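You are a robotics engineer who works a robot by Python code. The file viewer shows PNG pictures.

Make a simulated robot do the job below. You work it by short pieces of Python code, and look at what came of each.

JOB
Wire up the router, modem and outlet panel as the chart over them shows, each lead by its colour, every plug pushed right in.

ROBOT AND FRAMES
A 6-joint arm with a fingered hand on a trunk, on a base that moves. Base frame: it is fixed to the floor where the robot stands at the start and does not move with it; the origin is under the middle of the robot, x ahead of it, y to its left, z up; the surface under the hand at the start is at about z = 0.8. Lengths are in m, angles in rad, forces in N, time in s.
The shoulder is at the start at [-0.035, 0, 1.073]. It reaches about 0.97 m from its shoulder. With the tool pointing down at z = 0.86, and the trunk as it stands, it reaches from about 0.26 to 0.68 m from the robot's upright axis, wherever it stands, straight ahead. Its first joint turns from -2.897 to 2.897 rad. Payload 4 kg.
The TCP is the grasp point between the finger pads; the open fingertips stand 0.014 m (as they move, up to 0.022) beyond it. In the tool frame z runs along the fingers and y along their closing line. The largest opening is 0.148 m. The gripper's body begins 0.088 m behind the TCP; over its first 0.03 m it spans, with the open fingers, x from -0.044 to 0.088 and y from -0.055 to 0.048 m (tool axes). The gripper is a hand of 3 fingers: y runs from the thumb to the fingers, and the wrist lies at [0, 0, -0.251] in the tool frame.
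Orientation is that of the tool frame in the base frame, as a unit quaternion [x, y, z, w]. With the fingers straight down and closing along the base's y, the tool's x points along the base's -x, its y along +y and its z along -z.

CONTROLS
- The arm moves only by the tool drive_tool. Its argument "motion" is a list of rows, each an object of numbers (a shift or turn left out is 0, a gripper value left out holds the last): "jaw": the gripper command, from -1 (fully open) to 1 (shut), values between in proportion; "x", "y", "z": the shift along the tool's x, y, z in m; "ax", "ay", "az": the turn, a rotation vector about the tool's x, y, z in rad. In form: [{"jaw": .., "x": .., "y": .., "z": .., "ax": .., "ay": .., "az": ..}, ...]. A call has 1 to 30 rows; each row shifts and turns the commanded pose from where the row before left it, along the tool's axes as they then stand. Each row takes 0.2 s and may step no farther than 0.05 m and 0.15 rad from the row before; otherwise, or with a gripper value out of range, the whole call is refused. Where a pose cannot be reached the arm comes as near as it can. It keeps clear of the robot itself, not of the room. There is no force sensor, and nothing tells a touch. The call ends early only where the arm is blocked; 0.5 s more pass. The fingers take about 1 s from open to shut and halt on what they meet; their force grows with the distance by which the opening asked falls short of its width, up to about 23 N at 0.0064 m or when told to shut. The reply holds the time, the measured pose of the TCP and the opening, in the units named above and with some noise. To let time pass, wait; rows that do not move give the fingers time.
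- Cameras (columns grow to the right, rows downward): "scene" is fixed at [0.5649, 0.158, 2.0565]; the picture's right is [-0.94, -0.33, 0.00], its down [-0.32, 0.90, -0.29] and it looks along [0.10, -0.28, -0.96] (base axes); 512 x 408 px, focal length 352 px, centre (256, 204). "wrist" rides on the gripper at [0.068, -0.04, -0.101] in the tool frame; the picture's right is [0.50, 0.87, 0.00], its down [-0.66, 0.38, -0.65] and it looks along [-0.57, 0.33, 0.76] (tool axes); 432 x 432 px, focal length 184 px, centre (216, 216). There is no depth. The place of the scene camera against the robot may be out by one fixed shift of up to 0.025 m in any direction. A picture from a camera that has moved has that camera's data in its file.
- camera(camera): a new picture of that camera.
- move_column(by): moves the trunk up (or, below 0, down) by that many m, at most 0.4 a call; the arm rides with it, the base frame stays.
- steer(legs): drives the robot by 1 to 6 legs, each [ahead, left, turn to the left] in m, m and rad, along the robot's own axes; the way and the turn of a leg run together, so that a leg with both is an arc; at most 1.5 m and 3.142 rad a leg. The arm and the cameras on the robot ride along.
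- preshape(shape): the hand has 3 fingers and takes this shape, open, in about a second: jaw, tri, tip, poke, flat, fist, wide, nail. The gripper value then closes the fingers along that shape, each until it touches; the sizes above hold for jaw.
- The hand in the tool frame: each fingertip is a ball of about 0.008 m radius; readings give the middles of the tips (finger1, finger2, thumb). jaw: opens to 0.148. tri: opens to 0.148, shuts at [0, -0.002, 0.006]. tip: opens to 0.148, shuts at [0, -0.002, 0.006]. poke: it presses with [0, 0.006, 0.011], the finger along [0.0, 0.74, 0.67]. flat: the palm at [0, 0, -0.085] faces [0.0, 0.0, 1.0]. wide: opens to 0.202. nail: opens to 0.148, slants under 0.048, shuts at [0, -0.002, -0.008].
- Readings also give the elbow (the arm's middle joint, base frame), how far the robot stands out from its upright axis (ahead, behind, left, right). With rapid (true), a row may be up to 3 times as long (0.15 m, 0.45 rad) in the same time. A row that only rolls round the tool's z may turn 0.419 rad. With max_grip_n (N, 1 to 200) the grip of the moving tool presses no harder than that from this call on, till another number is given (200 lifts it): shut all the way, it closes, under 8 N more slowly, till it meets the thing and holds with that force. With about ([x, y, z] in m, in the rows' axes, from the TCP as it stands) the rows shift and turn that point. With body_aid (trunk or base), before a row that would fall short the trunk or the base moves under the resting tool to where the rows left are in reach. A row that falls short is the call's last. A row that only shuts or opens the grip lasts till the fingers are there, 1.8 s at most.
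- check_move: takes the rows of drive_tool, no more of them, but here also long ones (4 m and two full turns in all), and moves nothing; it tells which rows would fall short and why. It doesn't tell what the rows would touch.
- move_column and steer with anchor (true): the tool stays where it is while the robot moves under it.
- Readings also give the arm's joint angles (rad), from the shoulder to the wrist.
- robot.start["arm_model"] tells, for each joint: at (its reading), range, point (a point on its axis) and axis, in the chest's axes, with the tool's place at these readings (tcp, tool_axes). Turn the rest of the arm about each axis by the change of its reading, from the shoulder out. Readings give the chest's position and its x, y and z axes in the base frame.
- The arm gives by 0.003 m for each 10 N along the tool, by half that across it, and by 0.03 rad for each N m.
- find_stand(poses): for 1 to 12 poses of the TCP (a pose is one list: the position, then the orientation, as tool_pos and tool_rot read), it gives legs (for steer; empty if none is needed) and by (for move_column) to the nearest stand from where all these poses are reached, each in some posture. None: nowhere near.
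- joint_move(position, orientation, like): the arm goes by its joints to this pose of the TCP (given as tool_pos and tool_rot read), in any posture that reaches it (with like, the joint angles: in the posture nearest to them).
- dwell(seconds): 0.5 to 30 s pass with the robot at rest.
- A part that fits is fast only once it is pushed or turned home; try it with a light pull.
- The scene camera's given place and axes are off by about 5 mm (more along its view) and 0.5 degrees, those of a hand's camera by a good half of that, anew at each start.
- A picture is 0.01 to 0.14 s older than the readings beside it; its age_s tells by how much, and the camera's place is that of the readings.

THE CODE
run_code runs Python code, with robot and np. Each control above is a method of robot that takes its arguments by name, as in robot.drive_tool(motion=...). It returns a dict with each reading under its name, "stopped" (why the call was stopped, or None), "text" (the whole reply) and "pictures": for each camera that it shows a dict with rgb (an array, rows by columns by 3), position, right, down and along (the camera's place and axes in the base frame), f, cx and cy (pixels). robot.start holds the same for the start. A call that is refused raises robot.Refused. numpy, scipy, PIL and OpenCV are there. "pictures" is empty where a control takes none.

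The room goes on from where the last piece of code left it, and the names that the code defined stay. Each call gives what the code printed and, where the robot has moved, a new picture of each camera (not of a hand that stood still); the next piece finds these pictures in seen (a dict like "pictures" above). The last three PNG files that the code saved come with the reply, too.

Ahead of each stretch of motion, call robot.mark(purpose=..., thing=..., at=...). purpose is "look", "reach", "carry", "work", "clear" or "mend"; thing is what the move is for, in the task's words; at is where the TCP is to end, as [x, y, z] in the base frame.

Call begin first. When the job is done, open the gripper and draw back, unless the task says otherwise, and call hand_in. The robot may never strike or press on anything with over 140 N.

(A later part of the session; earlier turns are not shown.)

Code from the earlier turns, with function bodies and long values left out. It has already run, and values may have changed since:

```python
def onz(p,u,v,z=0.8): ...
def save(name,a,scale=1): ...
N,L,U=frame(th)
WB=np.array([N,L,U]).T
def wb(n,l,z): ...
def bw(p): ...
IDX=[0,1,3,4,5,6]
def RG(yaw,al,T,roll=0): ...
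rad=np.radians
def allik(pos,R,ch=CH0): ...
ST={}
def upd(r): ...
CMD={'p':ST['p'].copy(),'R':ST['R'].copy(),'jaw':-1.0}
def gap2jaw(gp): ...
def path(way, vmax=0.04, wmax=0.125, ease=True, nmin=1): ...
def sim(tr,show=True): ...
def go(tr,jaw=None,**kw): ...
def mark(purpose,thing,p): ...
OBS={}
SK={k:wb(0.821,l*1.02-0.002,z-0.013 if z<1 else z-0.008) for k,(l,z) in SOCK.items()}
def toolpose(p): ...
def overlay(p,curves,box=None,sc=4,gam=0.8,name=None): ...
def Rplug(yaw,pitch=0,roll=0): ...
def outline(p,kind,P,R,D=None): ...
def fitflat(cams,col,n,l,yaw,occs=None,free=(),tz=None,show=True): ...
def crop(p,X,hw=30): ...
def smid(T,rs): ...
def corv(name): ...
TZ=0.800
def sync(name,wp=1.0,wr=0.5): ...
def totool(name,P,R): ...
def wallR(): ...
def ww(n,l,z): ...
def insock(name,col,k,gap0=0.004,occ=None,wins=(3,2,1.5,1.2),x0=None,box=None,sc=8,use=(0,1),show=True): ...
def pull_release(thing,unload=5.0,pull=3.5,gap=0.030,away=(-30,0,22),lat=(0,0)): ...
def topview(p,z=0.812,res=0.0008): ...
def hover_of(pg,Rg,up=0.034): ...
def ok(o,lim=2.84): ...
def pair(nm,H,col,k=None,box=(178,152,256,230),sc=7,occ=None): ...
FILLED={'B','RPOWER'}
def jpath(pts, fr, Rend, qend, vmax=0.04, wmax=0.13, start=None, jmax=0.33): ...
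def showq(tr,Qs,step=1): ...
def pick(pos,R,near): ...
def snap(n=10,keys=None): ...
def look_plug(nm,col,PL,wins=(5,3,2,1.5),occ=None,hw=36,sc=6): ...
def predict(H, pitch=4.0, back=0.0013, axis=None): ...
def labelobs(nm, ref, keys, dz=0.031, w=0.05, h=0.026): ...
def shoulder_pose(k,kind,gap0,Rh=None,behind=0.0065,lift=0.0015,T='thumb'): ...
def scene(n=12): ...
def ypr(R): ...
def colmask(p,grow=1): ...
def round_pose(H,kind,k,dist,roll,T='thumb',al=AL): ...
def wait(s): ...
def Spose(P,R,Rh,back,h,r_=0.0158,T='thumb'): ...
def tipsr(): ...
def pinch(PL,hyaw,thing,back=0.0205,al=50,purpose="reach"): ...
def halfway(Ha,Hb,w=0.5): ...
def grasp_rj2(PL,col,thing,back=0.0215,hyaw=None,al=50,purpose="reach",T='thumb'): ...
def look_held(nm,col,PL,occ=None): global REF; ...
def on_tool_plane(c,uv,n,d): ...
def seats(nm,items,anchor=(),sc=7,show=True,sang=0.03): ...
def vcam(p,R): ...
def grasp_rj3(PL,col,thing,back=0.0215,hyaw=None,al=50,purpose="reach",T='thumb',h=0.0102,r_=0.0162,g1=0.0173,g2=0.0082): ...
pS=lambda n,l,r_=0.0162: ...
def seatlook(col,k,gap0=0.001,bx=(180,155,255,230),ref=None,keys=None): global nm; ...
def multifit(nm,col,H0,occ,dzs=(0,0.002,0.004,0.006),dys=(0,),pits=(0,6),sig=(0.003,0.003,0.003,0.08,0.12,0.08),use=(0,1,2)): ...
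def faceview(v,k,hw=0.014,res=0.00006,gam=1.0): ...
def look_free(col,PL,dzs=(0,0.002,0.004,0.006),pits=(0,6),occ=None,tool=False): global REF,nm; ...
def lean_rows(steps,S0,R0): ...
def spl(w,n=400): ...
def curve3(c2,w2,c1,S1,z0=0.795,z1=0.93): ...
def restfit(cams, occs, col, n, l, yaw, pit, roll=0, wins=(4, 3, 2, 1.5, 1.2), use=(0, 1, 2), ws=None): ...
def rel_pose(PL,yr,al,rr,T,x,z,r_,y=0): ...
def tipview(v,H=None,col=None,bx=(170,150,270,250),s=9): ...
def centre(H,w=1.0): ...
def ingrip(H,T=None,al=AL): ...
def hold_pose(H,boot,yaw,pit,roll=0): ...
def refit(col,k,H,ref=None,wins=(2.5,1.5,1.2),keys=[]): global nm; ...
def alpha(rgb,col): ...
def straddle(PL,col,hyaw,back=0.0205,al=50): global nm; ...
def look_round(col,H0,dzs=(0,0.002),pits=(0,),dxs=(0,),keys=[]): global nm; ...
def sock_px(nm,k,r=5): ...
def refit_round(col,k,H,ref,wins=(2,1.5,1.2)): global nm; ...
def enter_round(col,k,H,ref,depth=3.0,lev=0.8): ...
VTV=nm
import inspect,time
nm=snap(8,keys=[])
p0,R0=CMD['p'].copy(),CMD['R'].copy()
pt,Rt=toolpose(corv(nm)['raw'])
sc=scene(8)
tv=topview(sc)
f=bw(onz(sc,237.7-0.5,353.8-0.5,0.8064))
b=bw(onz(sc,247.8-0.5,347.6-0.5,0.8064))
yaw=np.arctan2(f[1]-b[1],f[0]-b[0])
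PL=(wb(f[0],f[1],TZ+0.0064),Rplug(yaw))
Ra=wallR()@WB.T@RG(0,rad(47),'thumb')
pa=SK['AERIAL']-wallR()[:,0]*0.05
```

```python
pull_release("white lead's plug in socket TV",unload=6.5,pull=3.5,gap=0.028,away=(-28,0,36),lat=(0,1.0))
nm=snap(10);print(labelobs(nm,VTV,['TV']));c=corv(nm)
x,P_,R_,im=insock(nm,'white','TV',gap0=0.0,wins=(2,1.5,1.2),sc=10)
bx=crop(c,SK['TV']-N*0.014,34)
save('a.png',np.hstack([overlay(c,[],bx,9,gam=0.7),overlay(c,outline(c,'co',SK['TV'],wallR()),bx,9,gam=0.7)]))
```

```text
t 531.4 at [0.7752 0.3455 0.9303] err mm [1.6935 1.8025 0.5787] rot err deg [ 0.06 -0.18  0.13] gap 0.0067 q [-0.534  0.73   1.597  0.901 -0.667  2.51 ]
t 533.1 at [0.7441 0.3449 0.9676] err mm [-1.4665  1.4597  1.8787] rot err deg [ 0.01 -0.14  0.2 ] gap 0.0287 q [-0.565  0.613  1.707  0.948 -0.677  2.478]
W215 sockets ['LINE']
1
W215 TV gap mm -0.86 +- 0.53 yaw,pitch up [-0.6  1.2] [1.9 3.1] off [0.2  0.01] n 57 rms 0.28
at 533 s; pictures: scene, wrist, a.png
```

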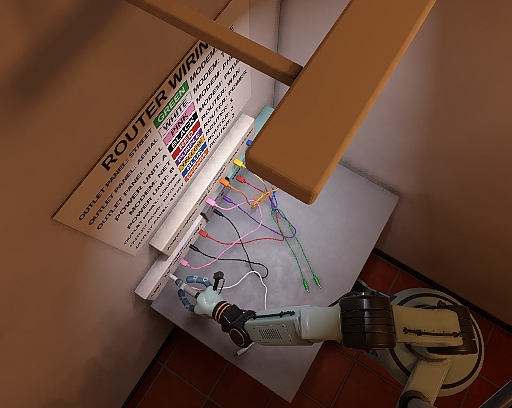

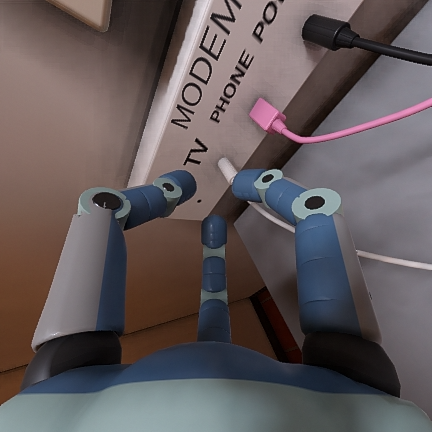

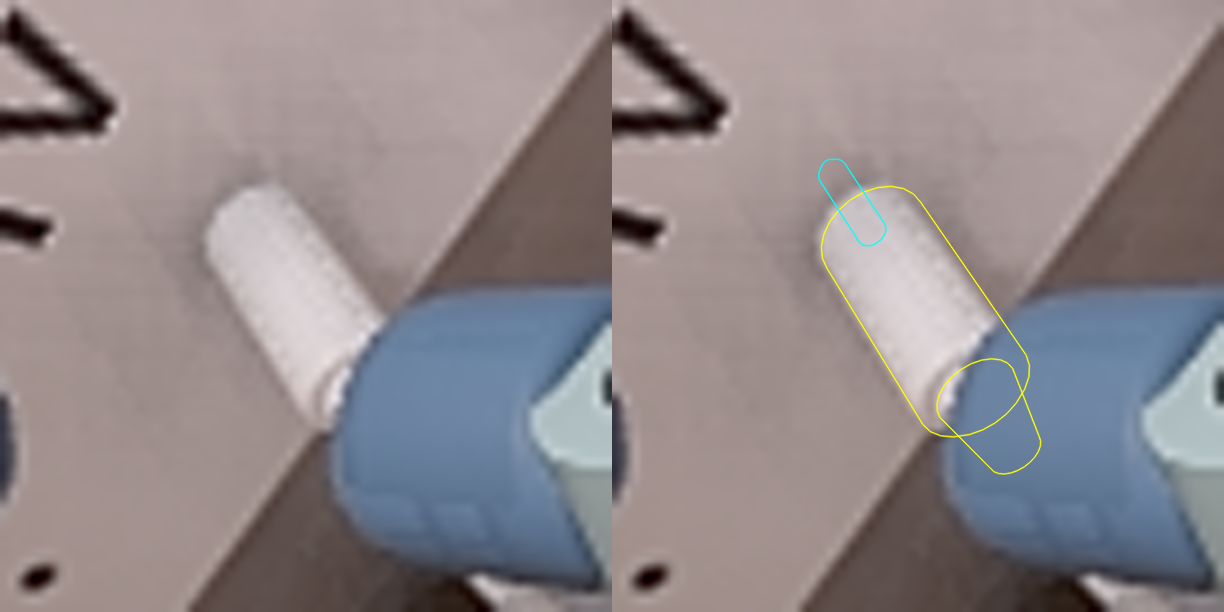

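```python
FILLED.add('TV');VTV2=nm
hy=61.0;Rh=RG(rad(hy),rad(50),'thumb');pg=Spose(*PL,Rh,0.024,0.0125);ph=hover_of(pg,Rh,0.024)
qe=pick(ph,Rh,np.r_[0,0,0,0,2.5,0.7,0.05]);print(qe[IDX])
tr,Qs=jpath([wb(0.68,0.355,0.985),wb(0.56,0.39,0.93),ph+U*0.03,ph],[0.25,0.75,0.98,1.0],Rh,qe)
showq(tr,Qs);o=sim(tr,False);print(ok(o),o[-1].round(2))
```

```text
[-0.4687  0.5406  2.2342  2.4636  0.6543  0.0973]
[-0.57  0.57  1.73  1.01 -0.63  2.38] [0.734 0.345 0.971] wrist [0.51 0.34 1.09] z [ 0.88  0.02 -0.47]
[-0.58  0.5   1.77  1.13 -0.52  2.19] [0.713 0.349 0.98 ] wrist [0.5  0.33 1.12] z [ 0.84  0.06 -0.55]
[-0.57  0.44  1.8   1.26 -0.41  2.  ] [0.692 0.352 0.984] wrist [0.5  0.32 1.14] z [ 0.78  0.11 -0.61]
[-0.56  0.39  1.83  1.38 -0.3   1.8 ] [0.671 0.357 0.985] wrist [0.49 0.31 1.15] z [ 0.72  0.18 -0.67]
[-0.54  0.36  1.87  1.51 -0.19  1.6 ] [0.651 0.362 0.98 ] wrist [0.49 0.3  1.16] z [ 0.66  0.25 -0.71]
[-0.52  0.34  1.91  1.64 -0.08  1.4 ] [0.631 0.369 0.973] wrist [0.48 0.29 1.16] z [ 0.59  0.32 -0.74]
[-0.5   0.33  1.95  1.77  0.05  1.18] [0.61  0.376 0.962] wrist [0.48 0.27 1.15] z [ 0.53  0.41 -0.75]
[-0.48  0.34  2.01  1.92  0.18  0.95] [0.586 0.383 0.947] wrist [0.47 0.26 1.13] z [ 0.47  0.49 -0.74]
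[-0.46  0.36  2.08  2.09  0.32  0.68] [0.559 0.39  0.929] wrist [0.45 0.25 1.11] z [ 0.42  0.57 -0.7 ]
[-0.46  0.38  2.18  2.26  0.48  0.41] [0.527 0.397 0.91 ] wrist [0.43 0.24 1.08] z [ 0.39  0.64 -0.66]
[-0.47  0.44  2.25  2.41  0.61  0.18] [0.5   0.401 0.884] wrist [0.4  0.23 1.04] z [ 0.38  0.68 -0.63]
[-0.47  0.51  2.24  2.46  0.65  0.11] [0.499 0.402 0.858] wrist [0.4  0.23 1.02] z [ 0.38  0.67 -0.64]
[-0.47  0.54  2.23  2.46  0.65  0.1 ] [0.499 0.402 0.846] wrist [0.41 0.23 1.01] z [ 0.37  0.67 -0.64]
True [-0.47  0.54  2.23  2.46  0.65  0.1   0.    0.5   0.4   0.85  0.41  0.23  1.01]
at 533 s; pictures: none, as the robot has not moved
```

```python
mark("reach","white lead's other plug",pg)
go(tr,jaw=gap2jaw(0.028),max_grip_n=200)
nm=snap(12,keys=[]);PL=look_plug(nm,'white',PL,wins=(4,3,2,1.5));sync(nm,1.0);print(bw(PL[0]),ypr(PL[1]))
```

```text
t 536.0 at [0.4989 0.4012 0.8458] err mm [ 0.0113 -0.3946 -0.4799] rot err deg [0.16 0.04 0.16] gap 0.0287 q [-0.468  0.541  2.232  2.456  0.658  0.103]
W216 sockets []
white front [0.5013 0.4375 0.8064] yaw 63.6 table 0.8 {} rms px 0.19 [101]
sync mm [-0.2724  0.3755  0.8329] deg [0.19 0.08 0.18]
[0.5013 0.4375 0.8064] [63.6  0.   0. ]
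at 536 s; pictures: scene, wrist, a.png
```

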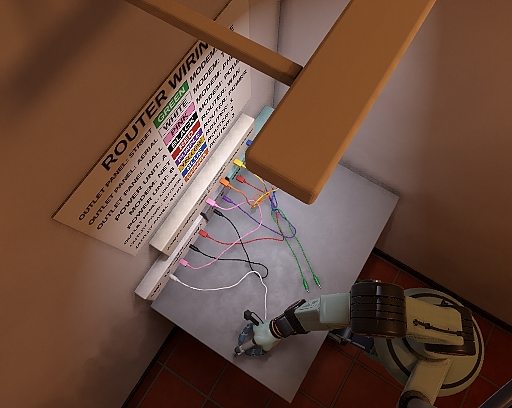

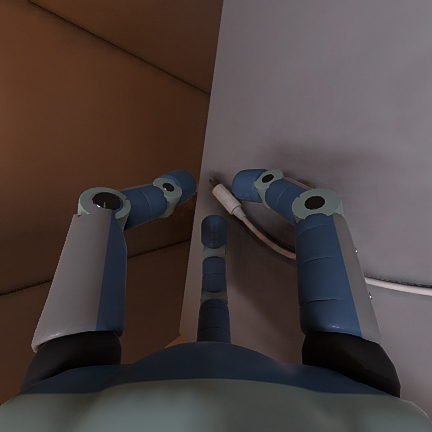

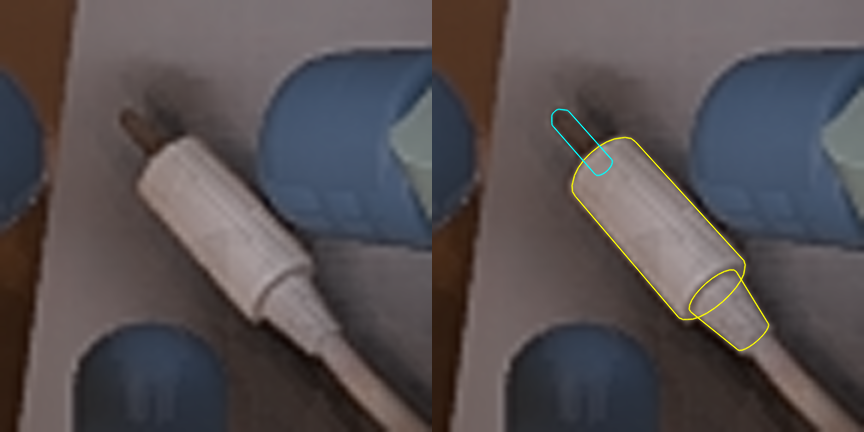

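```python
hy=63.6
K=straddle(PL,'white',hy,back=0.024);print(bw(K[0]),ypr(K[1]))
```

```text
t 536.9 at [0.4911 0.4173 0.8235] err mm [-0.6245  1.6092  1.2201] rot err deg [ 0.43 -0.03 -0.3 ] gap 0.0287 q [-0.489  0.614  2.199  2.468  0.686  0.066]
W217 sockets []
white front [0.5006 0.436  0.8064] yaw 64.1 table 0.8 {} rms px 0.19 [120]
sync mm [ 0.1686 -0.1984  0.4593] deg [ 0.36  0.08 -0.28]
plug vs hand: yaw,pitch up,roll [ 0.7 -0.2 -0.3]  tips [[-25.0, -20.6, 4.9], [-23.8, 18.4, 4.6], [-1.6, -0.9, 31.1]]
[0.5006 0.436  0.8064] [64.1  0.   0. ]
at 537 s; pictures: scene, wrist, a.png
```

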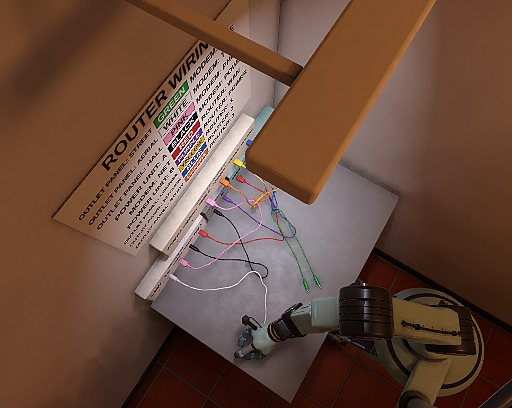

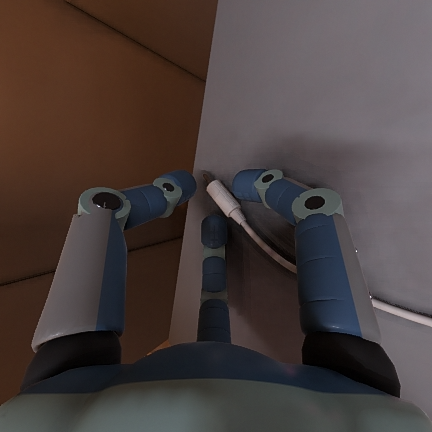

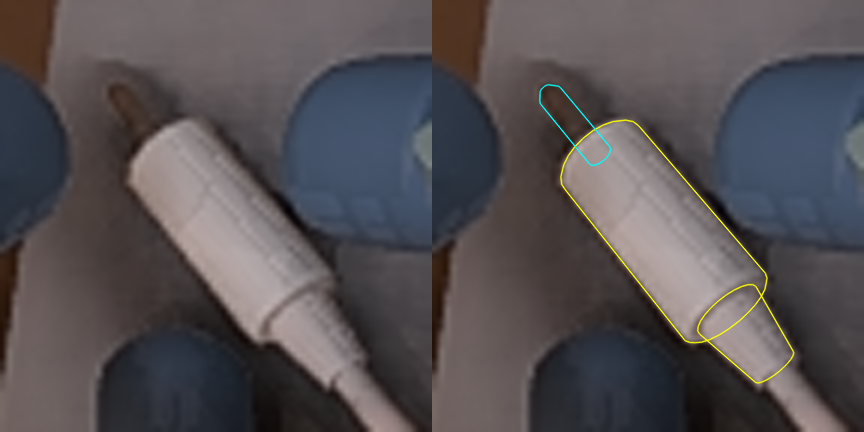

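```python
PL=K;hy=64.0
pinch((PL[0]-PL[1][:,1]*0.0005,PL[1]),hy,"white lead's other plug",back=0.024)
Hf,Hc=look_round('white',lambda n:totool(n,*PL))
```

```text
t 538.3 at [0.4899 0.4148 0.8179] err mm [-0.9874  0.0999  0.4201] rot err deg [ 0.03 -0.01  0.23] gap 0.0135 q [-0.483  0.627  2.197  2.456  0.693  0.056]
gap 0.0135 r [15.  15.2 14.7] z [5.6 6.  6. ]
t 539.3 at [0.4899 0.4146 0.8175] err mm [-0.9428 -0.0951 -0.4799] rot err deg [ 0.02 -0.12  0.18] gap 0.0092 q [-0.483  0.628  2.197  2.457  0.695  0.054]
gap 0.0092 r [14.7 14.  14. ] z [7.6 5.4 6.7]
W218 sockets []
scores [np.float64(80.9), np.float64(79.9)]
plug vs hand: yaw,pitch up,roll [ 1.4 -0.9  0.2]  tips [[-21.6, -12.3, 0.6], [-22.8, 13.7, 1.8], [-9.3, 1.2, 16.7]]
centre shift [ 0.75  0.69 -1.1 ]
plug vs hand: yaw,pitch up,roll [ 1.4 -0.9  0.2]  tips [[-22.4, -13.0, 1.7], [-23.5, 13.0, 2.9], [-10.0, 0.5, 17.8]]
W218 [0.5004 0.4353 0.8073] [0.5001 0.4363 0.8062] [65.6 -0.9  0. ] [[13.4, 6.1, 7.6], [-12.5, 6.3, 5.4], [-0.3, -14.0, 6.7]]
at 539 s; pictures: scene, wrist, a.png
```

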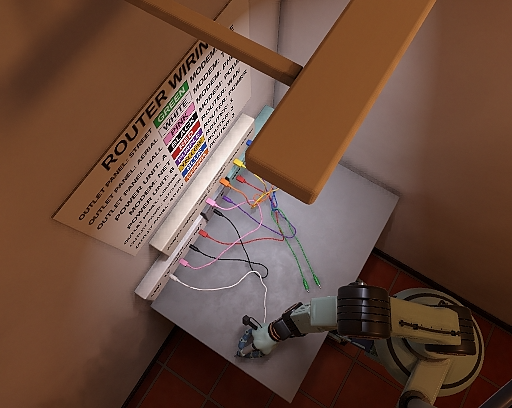

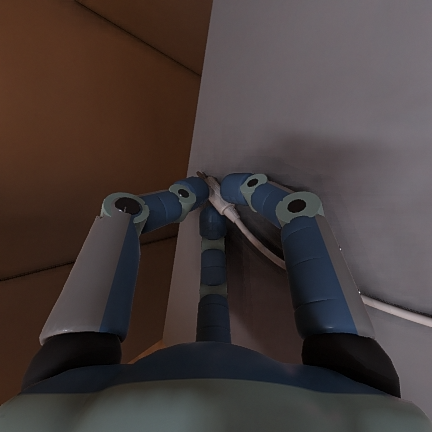

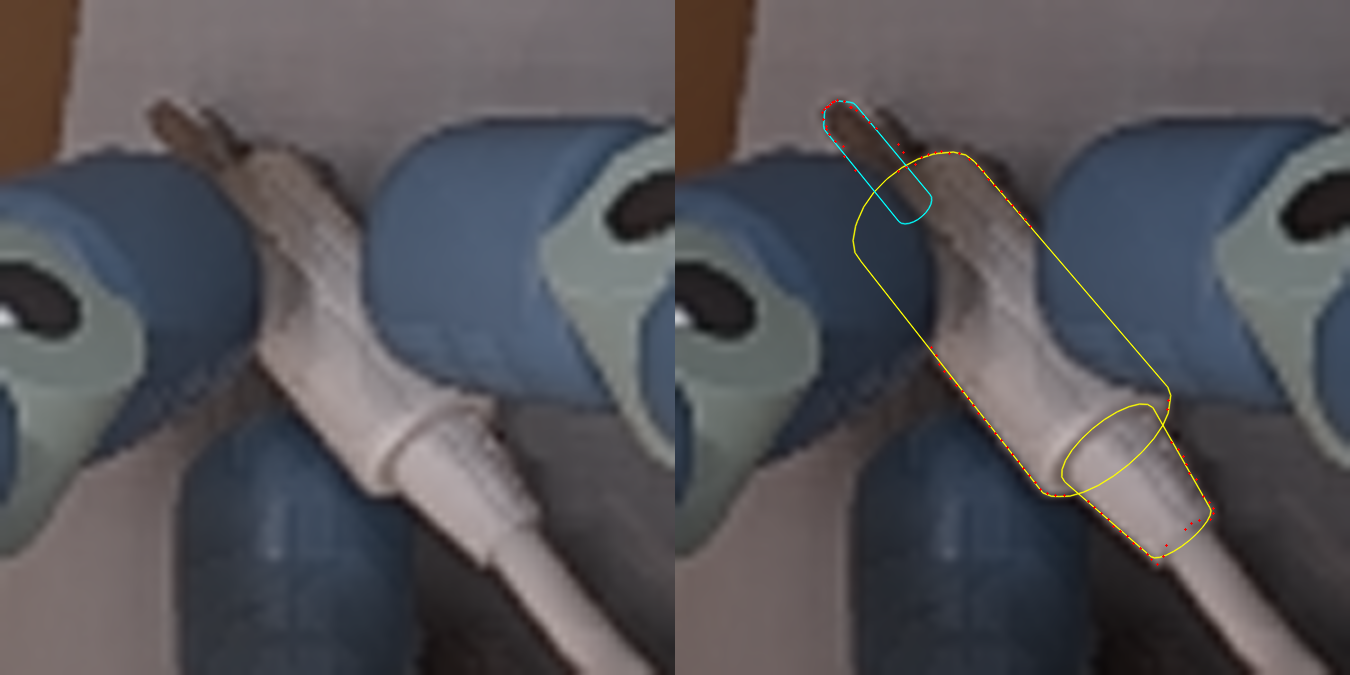

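```python
r=robot.camera(camera='wrist');print(r['text'][:900]);print(r.keys())
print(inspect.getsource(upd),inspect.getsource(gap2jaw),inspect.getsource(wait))
```

```text
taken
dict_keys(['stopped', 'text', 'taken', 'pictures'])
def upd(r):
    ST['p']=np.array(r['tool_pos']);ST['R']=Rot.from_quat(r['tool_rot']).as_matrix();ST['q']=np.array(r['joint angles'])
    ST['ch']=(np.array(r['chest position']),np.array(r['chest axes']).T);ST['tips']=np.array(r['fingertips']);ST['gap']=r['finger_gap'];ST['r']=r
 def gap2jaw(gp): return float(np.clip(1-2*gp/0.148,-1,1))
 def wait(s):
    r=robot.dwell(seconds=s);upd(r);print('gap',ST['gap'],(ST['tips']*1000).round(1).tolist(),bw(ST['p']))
at 539 s; pictures: none, as the robot has not moved
```

```python
H=halfway(Hf,Hc)
pa,Ra=round_pose(predict(H,-4,0.0003),'co','AERIAL',0.015,0,al=rad(47))
print(bw(pa),[q[IDX].round(2) for q in allik(pa,Ra,ST['ch'])])
mark("carry","white lead's other plug to socket AERIAL",pa)
p0,R0=CMD['p'].copy(),CMD['R'].copy()
go([(p0+U*0.004,R0),(p0+U*0.012,R0),(p0+U*0.022,R0)]);tipsr()
Hf,Hc=look_round('white',H,dzs=(0,-0.002),pits=(0,5))
```

```text
[0.7624 0.1759 1.0749] [array([-0.24,  0.32,  1.61, -0.75,  0.32, -2.27]), array([-0.24,  0.32,  1.61,  2.39, -0.32,  0.87])]
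t 540.5 at [0.4908 0.4156 0.8407] err mm [-0.0268  0.8328  0.7201] rot err deg [ 0.02 -0.12  0.18] gap 0.0093 q [-0.487  0.565  2.211  2.423  0.656  0.103]
gap 0.0093 r [14.1 13.8 14. ] z [7.5 5.7 6.7]
W219 sockets []
scores [np.float64(74.4), np.float64(73.6), np.float64(73.5), np.float64(72.9)]
plug vs hand: yaw,pitch up,roll [ 0.6 -0.5  0.3]  tips [[-21.6, -11.1, 0.5], [-22.4, 12.9, 1.9], [-8.5, 1.2, 17.5]]
centre shift [ 0.96  0.94 -1.49]
plug vs hand: yaw,pitch up,roll [ 0.6 -0.5  0.3]  tips [[-22.6, -12.0, 2.0], [-23.4, 12.0, 3.4], [-9.4, 0.2, 18.9]]
W219 [0.5003 0.4346 0.8295] [0.4999 0.4359 0.828 ] [64.8 -0.5  0.1] [[12.0, 7.4, 7.5], [-12.0, 6.9, 5.7], [-0.3, -14.0, 6.7]]
at 541 s; pictures: scene, wrist, a.png
```

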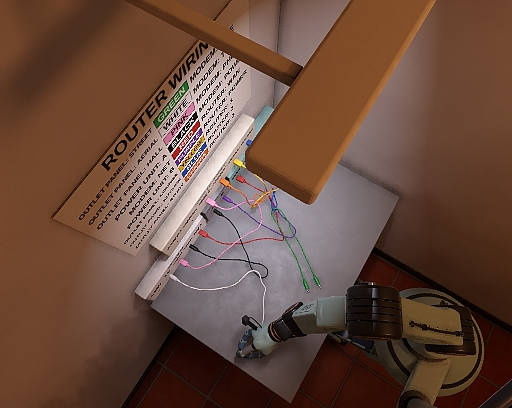

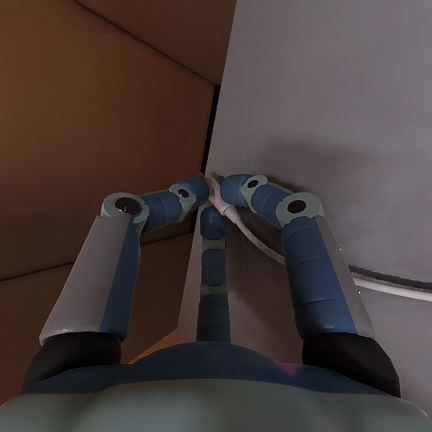

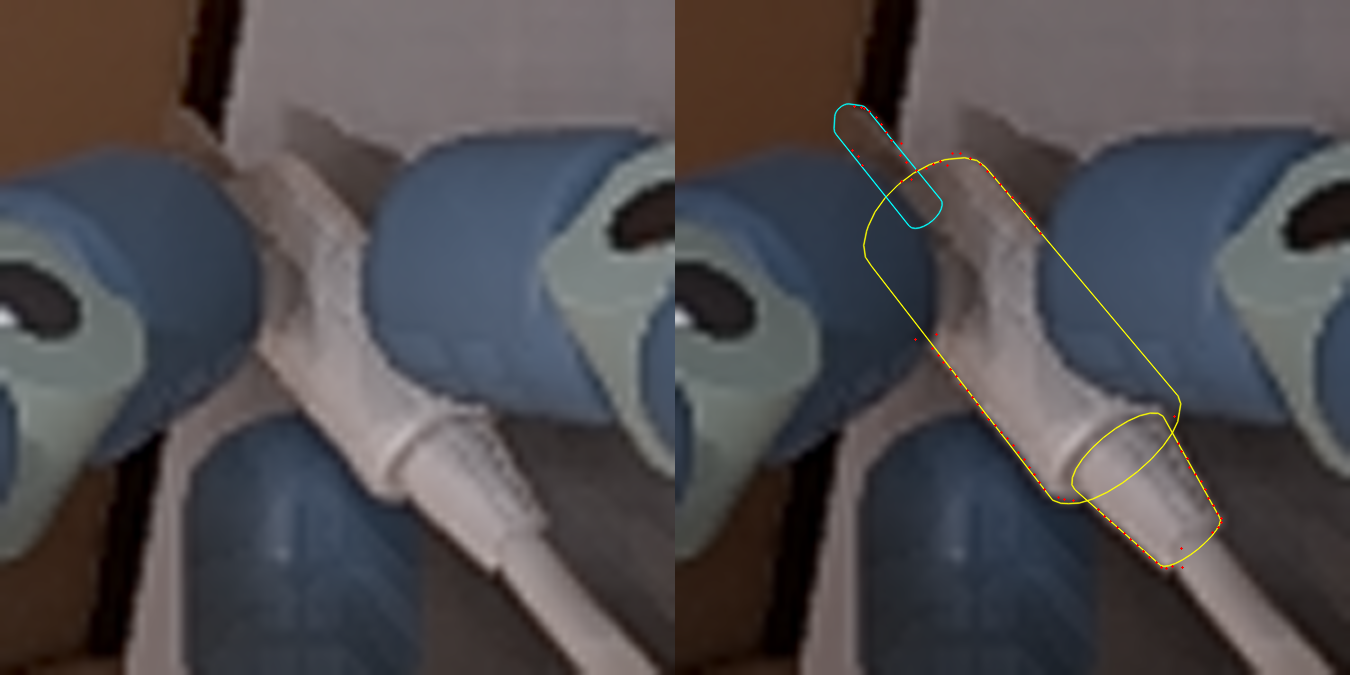

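```python
H=halfway(Hf,Hc)
pa,Ra=round_pose(predict(H,-3,0.0003),'co','AERIAL',0.016,0,al=rad(47))
qe=pick(pa,Ra,np.r_[0,0,0,0,2.4,-0.3,0.9])
tr,Qs=jpath([wb(0.52,0.395,0.91),wb(0.61,0.28,1.03),wb(0.715,0.187,1.075),pa],[0.15,0.6,0.97,1.0],Ra,qe,vmax=0.028,wmax=0.10)
showq(tr,Qs);o=sim(tr,False);print(ok(o),o[-1].round(2))
for (p,R) in tr[::3]: print(ypr(R@H[1]))
```

```text
[-0.48  0.53  2.22  2.41  0.63  0.13] [0.496 0.412 0.854] wrist [0.41 0.24 1.01] z [ 0.35  0.68 -0.64]
[-0.48  0.46  2.22  2.41  0.59  0.16] [0.505 0.407 0.878] wrist [0.41 0.24 1.04] z [ 0.38  0.67 -0.64]
[-0.47  0.4   2.23  2.41  0.54  0.2 ] [0.515 0.399 0.901] wrist [0.41 0.24 1.06] z [ 0.41  0.65 -0.64]
[-0.47  0.34  2.22  2.41  0.48  0.25] [0.527 0.388 0.923] wrist [0.41 0.23 1.08] z [ 0.45  0.62 -0.64]
[-0.45  0.29  2.22  2.41  0.42  0.3 ] [0.538 0.375 0.943] wrist [0.42 0.23 1.11] z [ 0.48  0.59 -0.65]
[-0.44  0.24  2.21  2.41  0.36  0.34] [0.55  0.36  0.962] wrist [0.42 0.22 1.13] z [ 0.52  0.56 -0.65]
[-0.42  0.2   2.2   2.4   0.31  0.39] [0.561 0.344 0.979] wrist [0.42 0.21 1.14] z [ 0.55  0.52 -0.66]
[-0.41  0.16  2.19  2.4   0.25  0.44] [0.574 0.326 0.995] wrist [0.43 0.21 1.16] z [ 0.58  0.47 -0.66]
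[-0.39  0.13  2.17  2.4   0.18  0.48] [0.587 0.308 1.01 ] wrist [0.43 0.2  1.18] z [ 0.61  0.43 -0.67]
[-0.37  0.11  2.13  2.4   0.12  0.53] [0.601 0.29  1.023] wrist [0.44 0.2  1.19] z [ 0.64  0.38 -0.67]
[-0.35  0.11  2.09  2.4   0.06  0.59] [0.617 0.272 1.035] wrist [0.45 0.19 1.2 ] z [ 0.66  0.32 -0.68]
[-0.33  0.11  2.05  2.39 -0.02  0.64] [0.633 0.254 1.046] wrist [0.46 0.19 1.22] z [ 0.68  0.26 -0.69]
[-0.32  0.12  1.99  2.39 -0.09  0.7 ] [0.65  0.237 1.055] wrist [0.48 0.19 1.23] z [ 0.69  0.2  -0.69]
[-0.3   0.13  1.93  2.39 -0.16  0.76] [0.668 0.219 1.064] wrist [0.49 0.18 1.24] z [ 0.7   0.14 -0.7 ]
[-0.29  0.16  1.86  2.39 -0.22  0.81] [0.688 0.203 1.071] wrist [0.51 0.18 1.25] z [ 0.71  0.09 -0.7 ]
[-0.27  0.2   1.79  2.39 -0.26  0.84] [0.711 0.189 1.075] wrist [0.53 0.18 1.25] z [ 0.72  0.04 -0.7 ]
[-0.25  0.25  1.71  2.39 -0.29  0.86] [0.736 0.18  1.076] wrist [0.55 0.18 1.25] z [ 0.72  0.01 -0.69]
[-0.24  0.29  1.65  2.38 -0.3   0.87] [0.754 0.177 1.076] wrist [0.57 0.18 1.25] z [ 0.73  0.   -0.68]
[-0.24  0.31  1.63  2.38 -0.3   0.87] [0.762 0.176 1.076] wrist [0.58 0.18 1.25] z [ 0.74 -0.   -0.68]
True [-0.24  0.31  1.63  2.38 -0.3   0.87  0.    0.76  0.18  1.08  0.58  0.18  1.25]
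[63.7 -0.4 -0.1]
[56.4 -0.6 -1.4]
[45.7 -1.6 -1.8]
[32.9 -2.7 -1.7]
[18.  -4.3 -1. ]
[ 4.4 -4.7 -0.1]
[ 0.5 -3.   0.3]
at 541 s; pictures: none, as the robot has not moved
```

```python
go(tr);tipsr()
Hf,Hc=look_round('white',H,dzs=(0,-0.002),pits=(0,5,10),keys=None)
print([k for k in OBS if k[0]==nm])
c=corv(nm);save('b.png',overlay(c,[(SK['AERIAL'],(255,0,0)),(SK['STREET'],(255,0,0))],(130,90,290,250),5,gam=0.7))
```

```text
t 545.2 at [0.7626 0.1807 1.0759] err mm [ 0.6462  5.1348 -0.0616] rot err deg [-0.34 -0.05  0.14] gap 0.0089 q [-0.25   0.314  1.623  2.353 -0.307  0.901]
gap 0.0089 r [13.7 13.8 14. ] z [6.  5.7 6.7]
W220 sockets ['AERIAL']
scores [np.float64(72.2), np.float64(71.8), np.float64(71.5), np.float64(70.8), np.float64(70.8), np.float64(70.7)]
plug vs hand: yaw,pitch up,roll [0.3 2.9 0.3]  tips [[-23.3, -12.3, 4.8], [-23.6, 11.7, 4.6], [-8.7, -0.0, 19.3]]
centre shift [-0.31 -0.34  0.55]
plug vs hand: yaw,pitch up,roll [0.3 2.9 0.3]  tips [[-23.0, -12.0, 4.2], [-23.3, 12.0, 4.1], [-8.4, 0.3, 18.8]]
W220 [0.7859 0.1795 1.0628] [0.7856 0.1792 1.0634] [ 0.3  0.4 -0.1] [[12.0, 6.6, 6.0], [-12.0, 6.9, 5.7], [-0.3, -14.0, 6.7]]
[('W220', 'AERIAL')]
at 545 s; pictures: scene, wrist, a.png, b.png
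```

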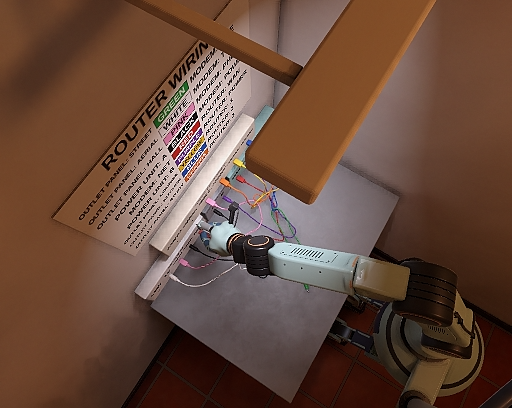

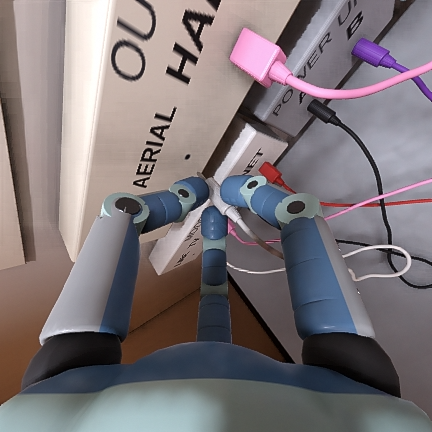

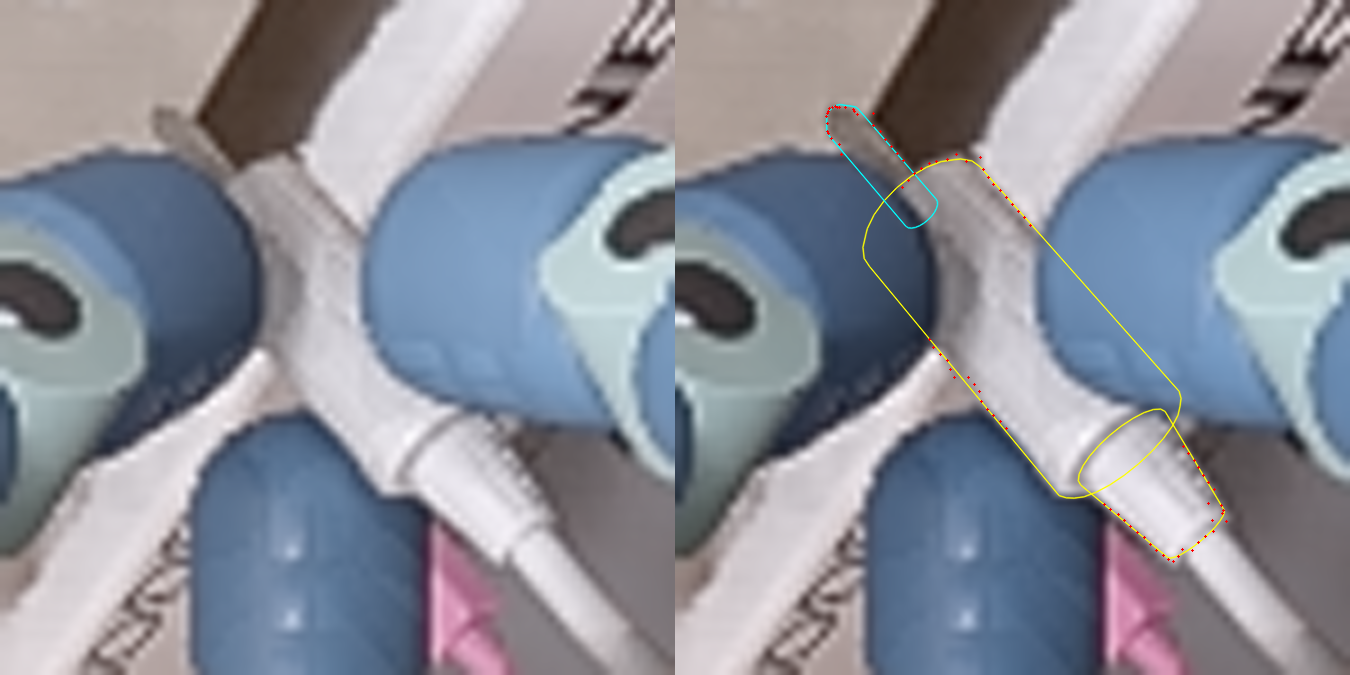

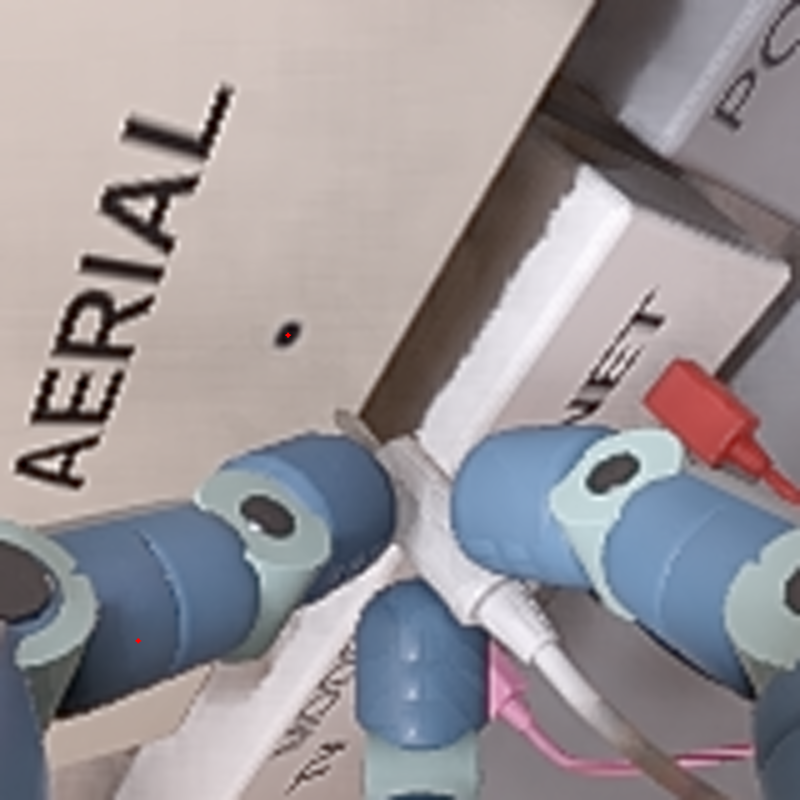

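```python
VAE=nm
res=enter_round('white','AERIAL',halfway(Hf,Hc),VAE)
Hn,HU=res
```

```text
sync mm [ 0.066   2.9569 -0.4245] deg [-0.37 -0.04  0.14]
t 546.0 at [0.7713 0.1754 1.0783] err mm [-0.4112  0.3448  0.651 ] rot err deg [ 0.09 -0.21 -0.13] gap 0.009 q [-0.236  0.333  1.581  2.449 -0.314  0.801]
W221 sockets ['AERIAL']
in hand: shift mm [0.19 0.55 0.03] roll,pitchdown,yaw deg [-0.  -2.4  0.4] n 86 rms px 0.24
centre shift [-0.69 -0.8   1.32]
W221 tip-socket mm (in,left,up) [-5.59  0.13  3.06] yaw,pitch up,roll deg [0.3 2.7 0.4]
sync mm [0.4481 0.1378 0.1807] deg [ 0.19 -0.23 -0.11]
t 547.8 at [0.7809 0.1757 1.0764] err mm [0.0945 0.5133 1.4546] rot err deg [ 0.27 -0.22 -0.15] gap 0.0094 q [-0.23   0.354  1.553  2.468 -0.314  0.778]
gap 0.0094 r [13.4 13.3 14. ] z [5.7 5.6 6.7]
W222 sockets ['STREET']
in hand: shift mm [ 0.11 -0.42 -0.45] roll,pitchdown,yaw deg [-0.   1.1  3.1] n 85 rms px 0.24
centre shift [ 0.2   0.2  -0.35]
W222 tip-socket mm (in,left,up) [ 1.81  0.3  -0.63] yaw,pitch up,roll deg [3.3 1.5 0.2]
plug vs hand: yaw,pitch up,roll [ 3.8  4.1 -0. ]  tips [[-23.4, -11.4, 4.6], [-22.8, 11.6, 3.7], [-7.9, -0.2, 18.2]]
at 548 s; pictures: scene, wrist, b.png, a.png
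```

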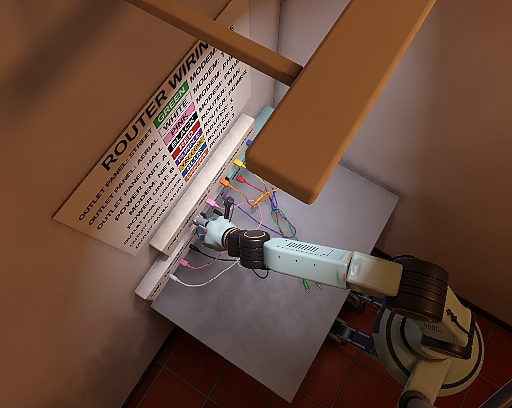

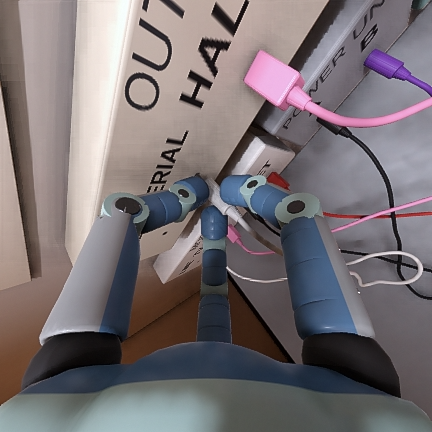

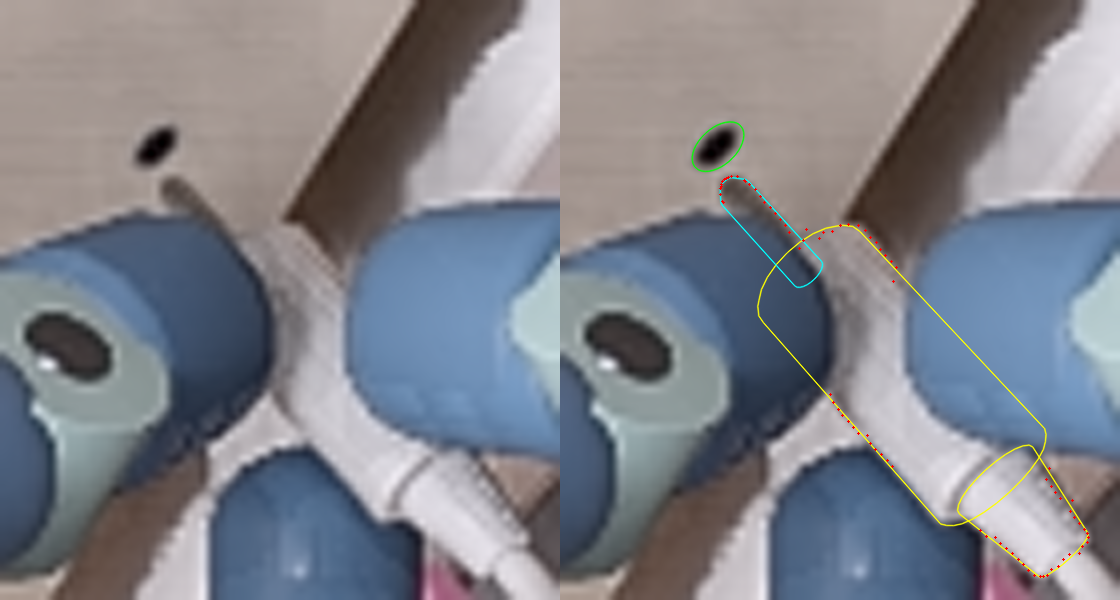

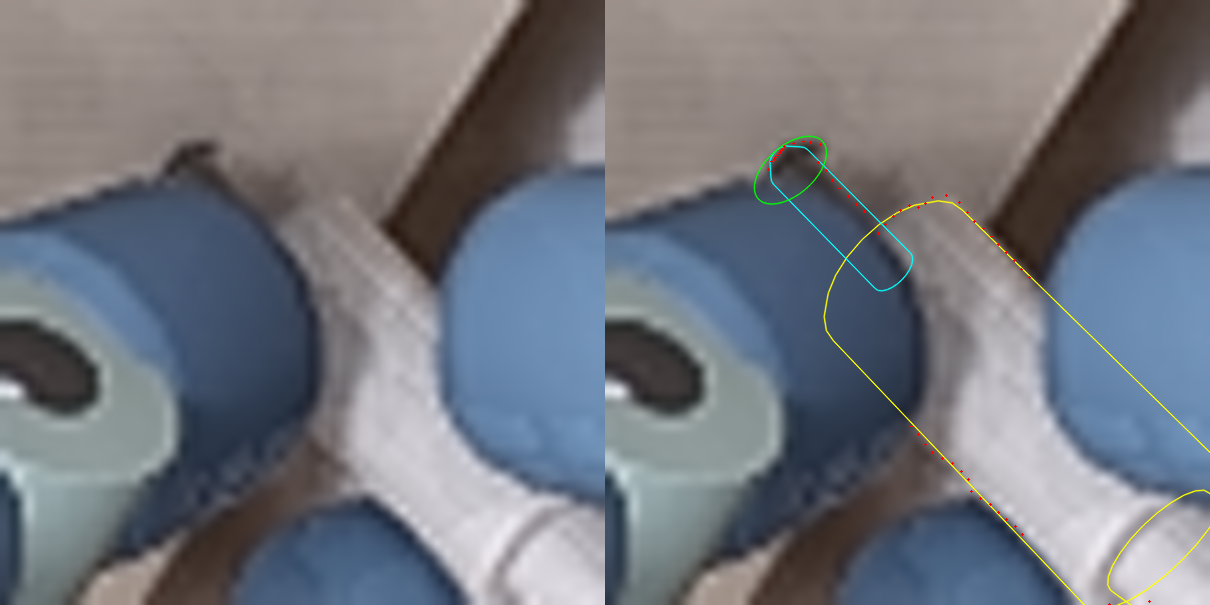

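```python
p0,R0=CMD['p'].copy(),CMD['R'].copy()
go([(p0+ww(1.0,0.8,0),R0),(p0+ww(3.0,1.0,0),R0)]);tipsr()
Hn,HU,e=refit_round('white','AERIAL',HU,VAE);save('a.png',pair(nm,Hn,'white','AERIAL',(180,160,250,230),9,colmask(corv(nm),1)));ingrip(HU)
```

```text
t 548.9 at [0.7822 0.1758 1.0764] err mm [-1.5855 -0.4158  1.4546] rot err deg [ 0.1  -0.02 -0.2 ] gap 0.0095 q [-0.23   0.361  1.538  2.484 -0.323  0.763]
gap 0.0095 r [13.6 13.  14. ] z [6.1 6.  6.7]
W223 sockets ['STREET']
in hand: shift mm [-1.32  0.01  0.05] roll,pitchdown,yaw deg [ 0.   0.9 -1.9] n 72 rms px 0.25
centre shift [ 0.41  0.43 -0.72]
W223 tip-socket mm (in,left,up) [ 3.44  0.61 -0.47] yaw,pitch up,roll deg [1.5 0.5 0.3]
plug vs hand: yaw,pitch up,roll [2.  3.2 0.1]  tips [[-23.2, -10.9, 3.5], [-21.4, 11.3, 4.6], [-7.3, -0.2, 19.1]]
at 549 s; pictures: scene, wrist, a.png
```

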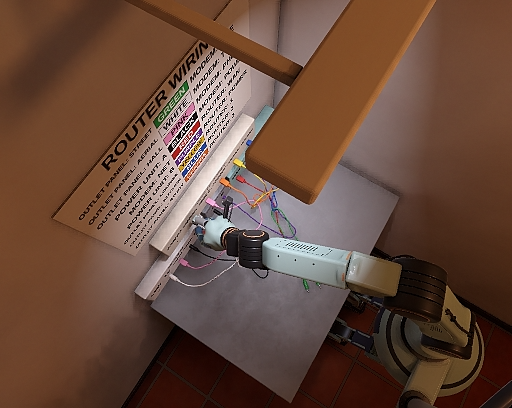

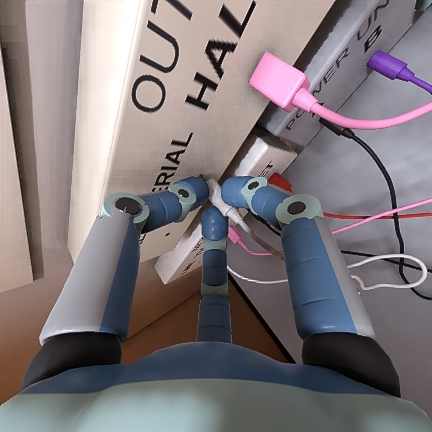

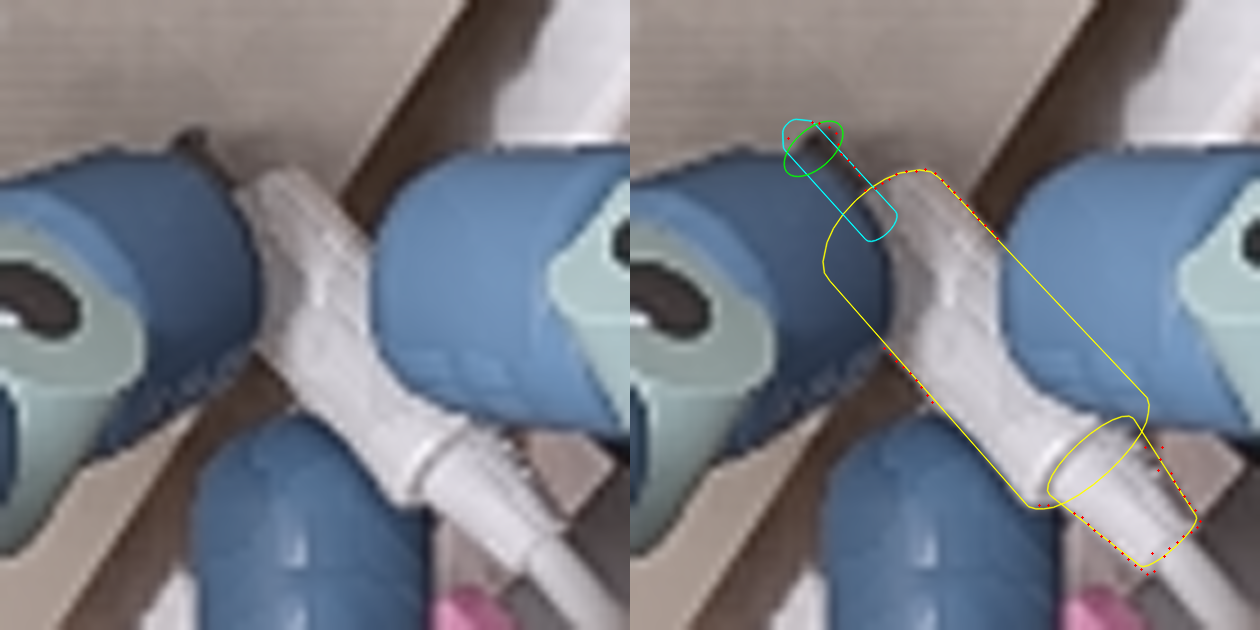

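```python
p0,R0=CMD['p'].copy(),CMD['R'].copy()
go([(p0+ww(0.5,0,0),R0),(p0+ww(3.0,0.2,0),R0),(p0+ww(5.5,0.2,0),R0)],jaw=gap2jaw(0.0078),max_grip_n=8);tipsr()
nm=snap(8,keys=[]);print(labelobs(nm,VAE,['AERIAL']));c=corv(nm)
x,P_,R_,im=insock(nm,'white','AERIAL',gap0=0.006,wins=(2,1.5,1.2),sc=10)
save('a.png',np.hstack([overlay(c,[],(175,155,250,230),9,gam=0.7),overlay(c,outline(c,'co',P_,R_),(175,155,250,230),9,gam=0.7)]))
pt,Rt=toolpose(c['raw']);print([((pt+Rt@np.array(t)-SK['AERIAL'])@wallR()*1000).round(1) for t in ST['tips']])
Rs=wallR()@WB.T@RG(0,rad(65),'thumb',0)
ps=shoulder_pose('AERIAL','co',x[0],Rh=Rs,behind=0.0075,lift=-0.0042)
print(sim(path([(ps,Rs)],wmax=0.12),False).round(2))
```

```text
t 549.9 at [0.7884 0.1766 1.0758] err mm [-0.9062  0.1388  0.8546] rot err deg [ 0.22 -0.04 -0.07] gap 0.0074 q [-0.229  0.377  1.515  2.505 -0.328  0.74 ]
gap 0.0074 r [10.9 12.1 11.7] z [5.5 6.1 6.4]
W224 sockets ['STREET']
label AERIAL poor 0.75
0
W224 AERIAL gap mm 6.94 +- 0.42 yaw,pitch up [-2.6  2.8] [2.3 3.7] off [-0.1  -0.09] n 46 rms 0.32
[array([-25.6,  -9.9,   3.6]), array([-25.6,  10.9,   2.5]), array([-13.9,  -0.2,  14.8])]
[[-0.23  0.36  1.57  2.3  -0.27  0.94  0.    0.79  0.18  1.07  0.59  0.18  1.24]
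 [-0.23  0.34  1.67  1.63 -0.21  1.61  0.    0.78  0.18  1.07  0.57  0.18  1.22]
 [-0.24  0.33  1.76  0.97 -0.27  2.27  0.    0.77  0.18  1.07  0.56  0.17  1.2 ]
 [-0.24  0.33  1.81  0.72 -0.35  2.53  0.    0.77  0.18  1.07  0.55  0.17  1.18]
 [-0.24  0.33  1.84  0.64 -0.39  2.6   0.    0.77  0.18  1.07  0.54  0.17  1.17]]
at 550 s; pictures: scene, wrist, a.png
```

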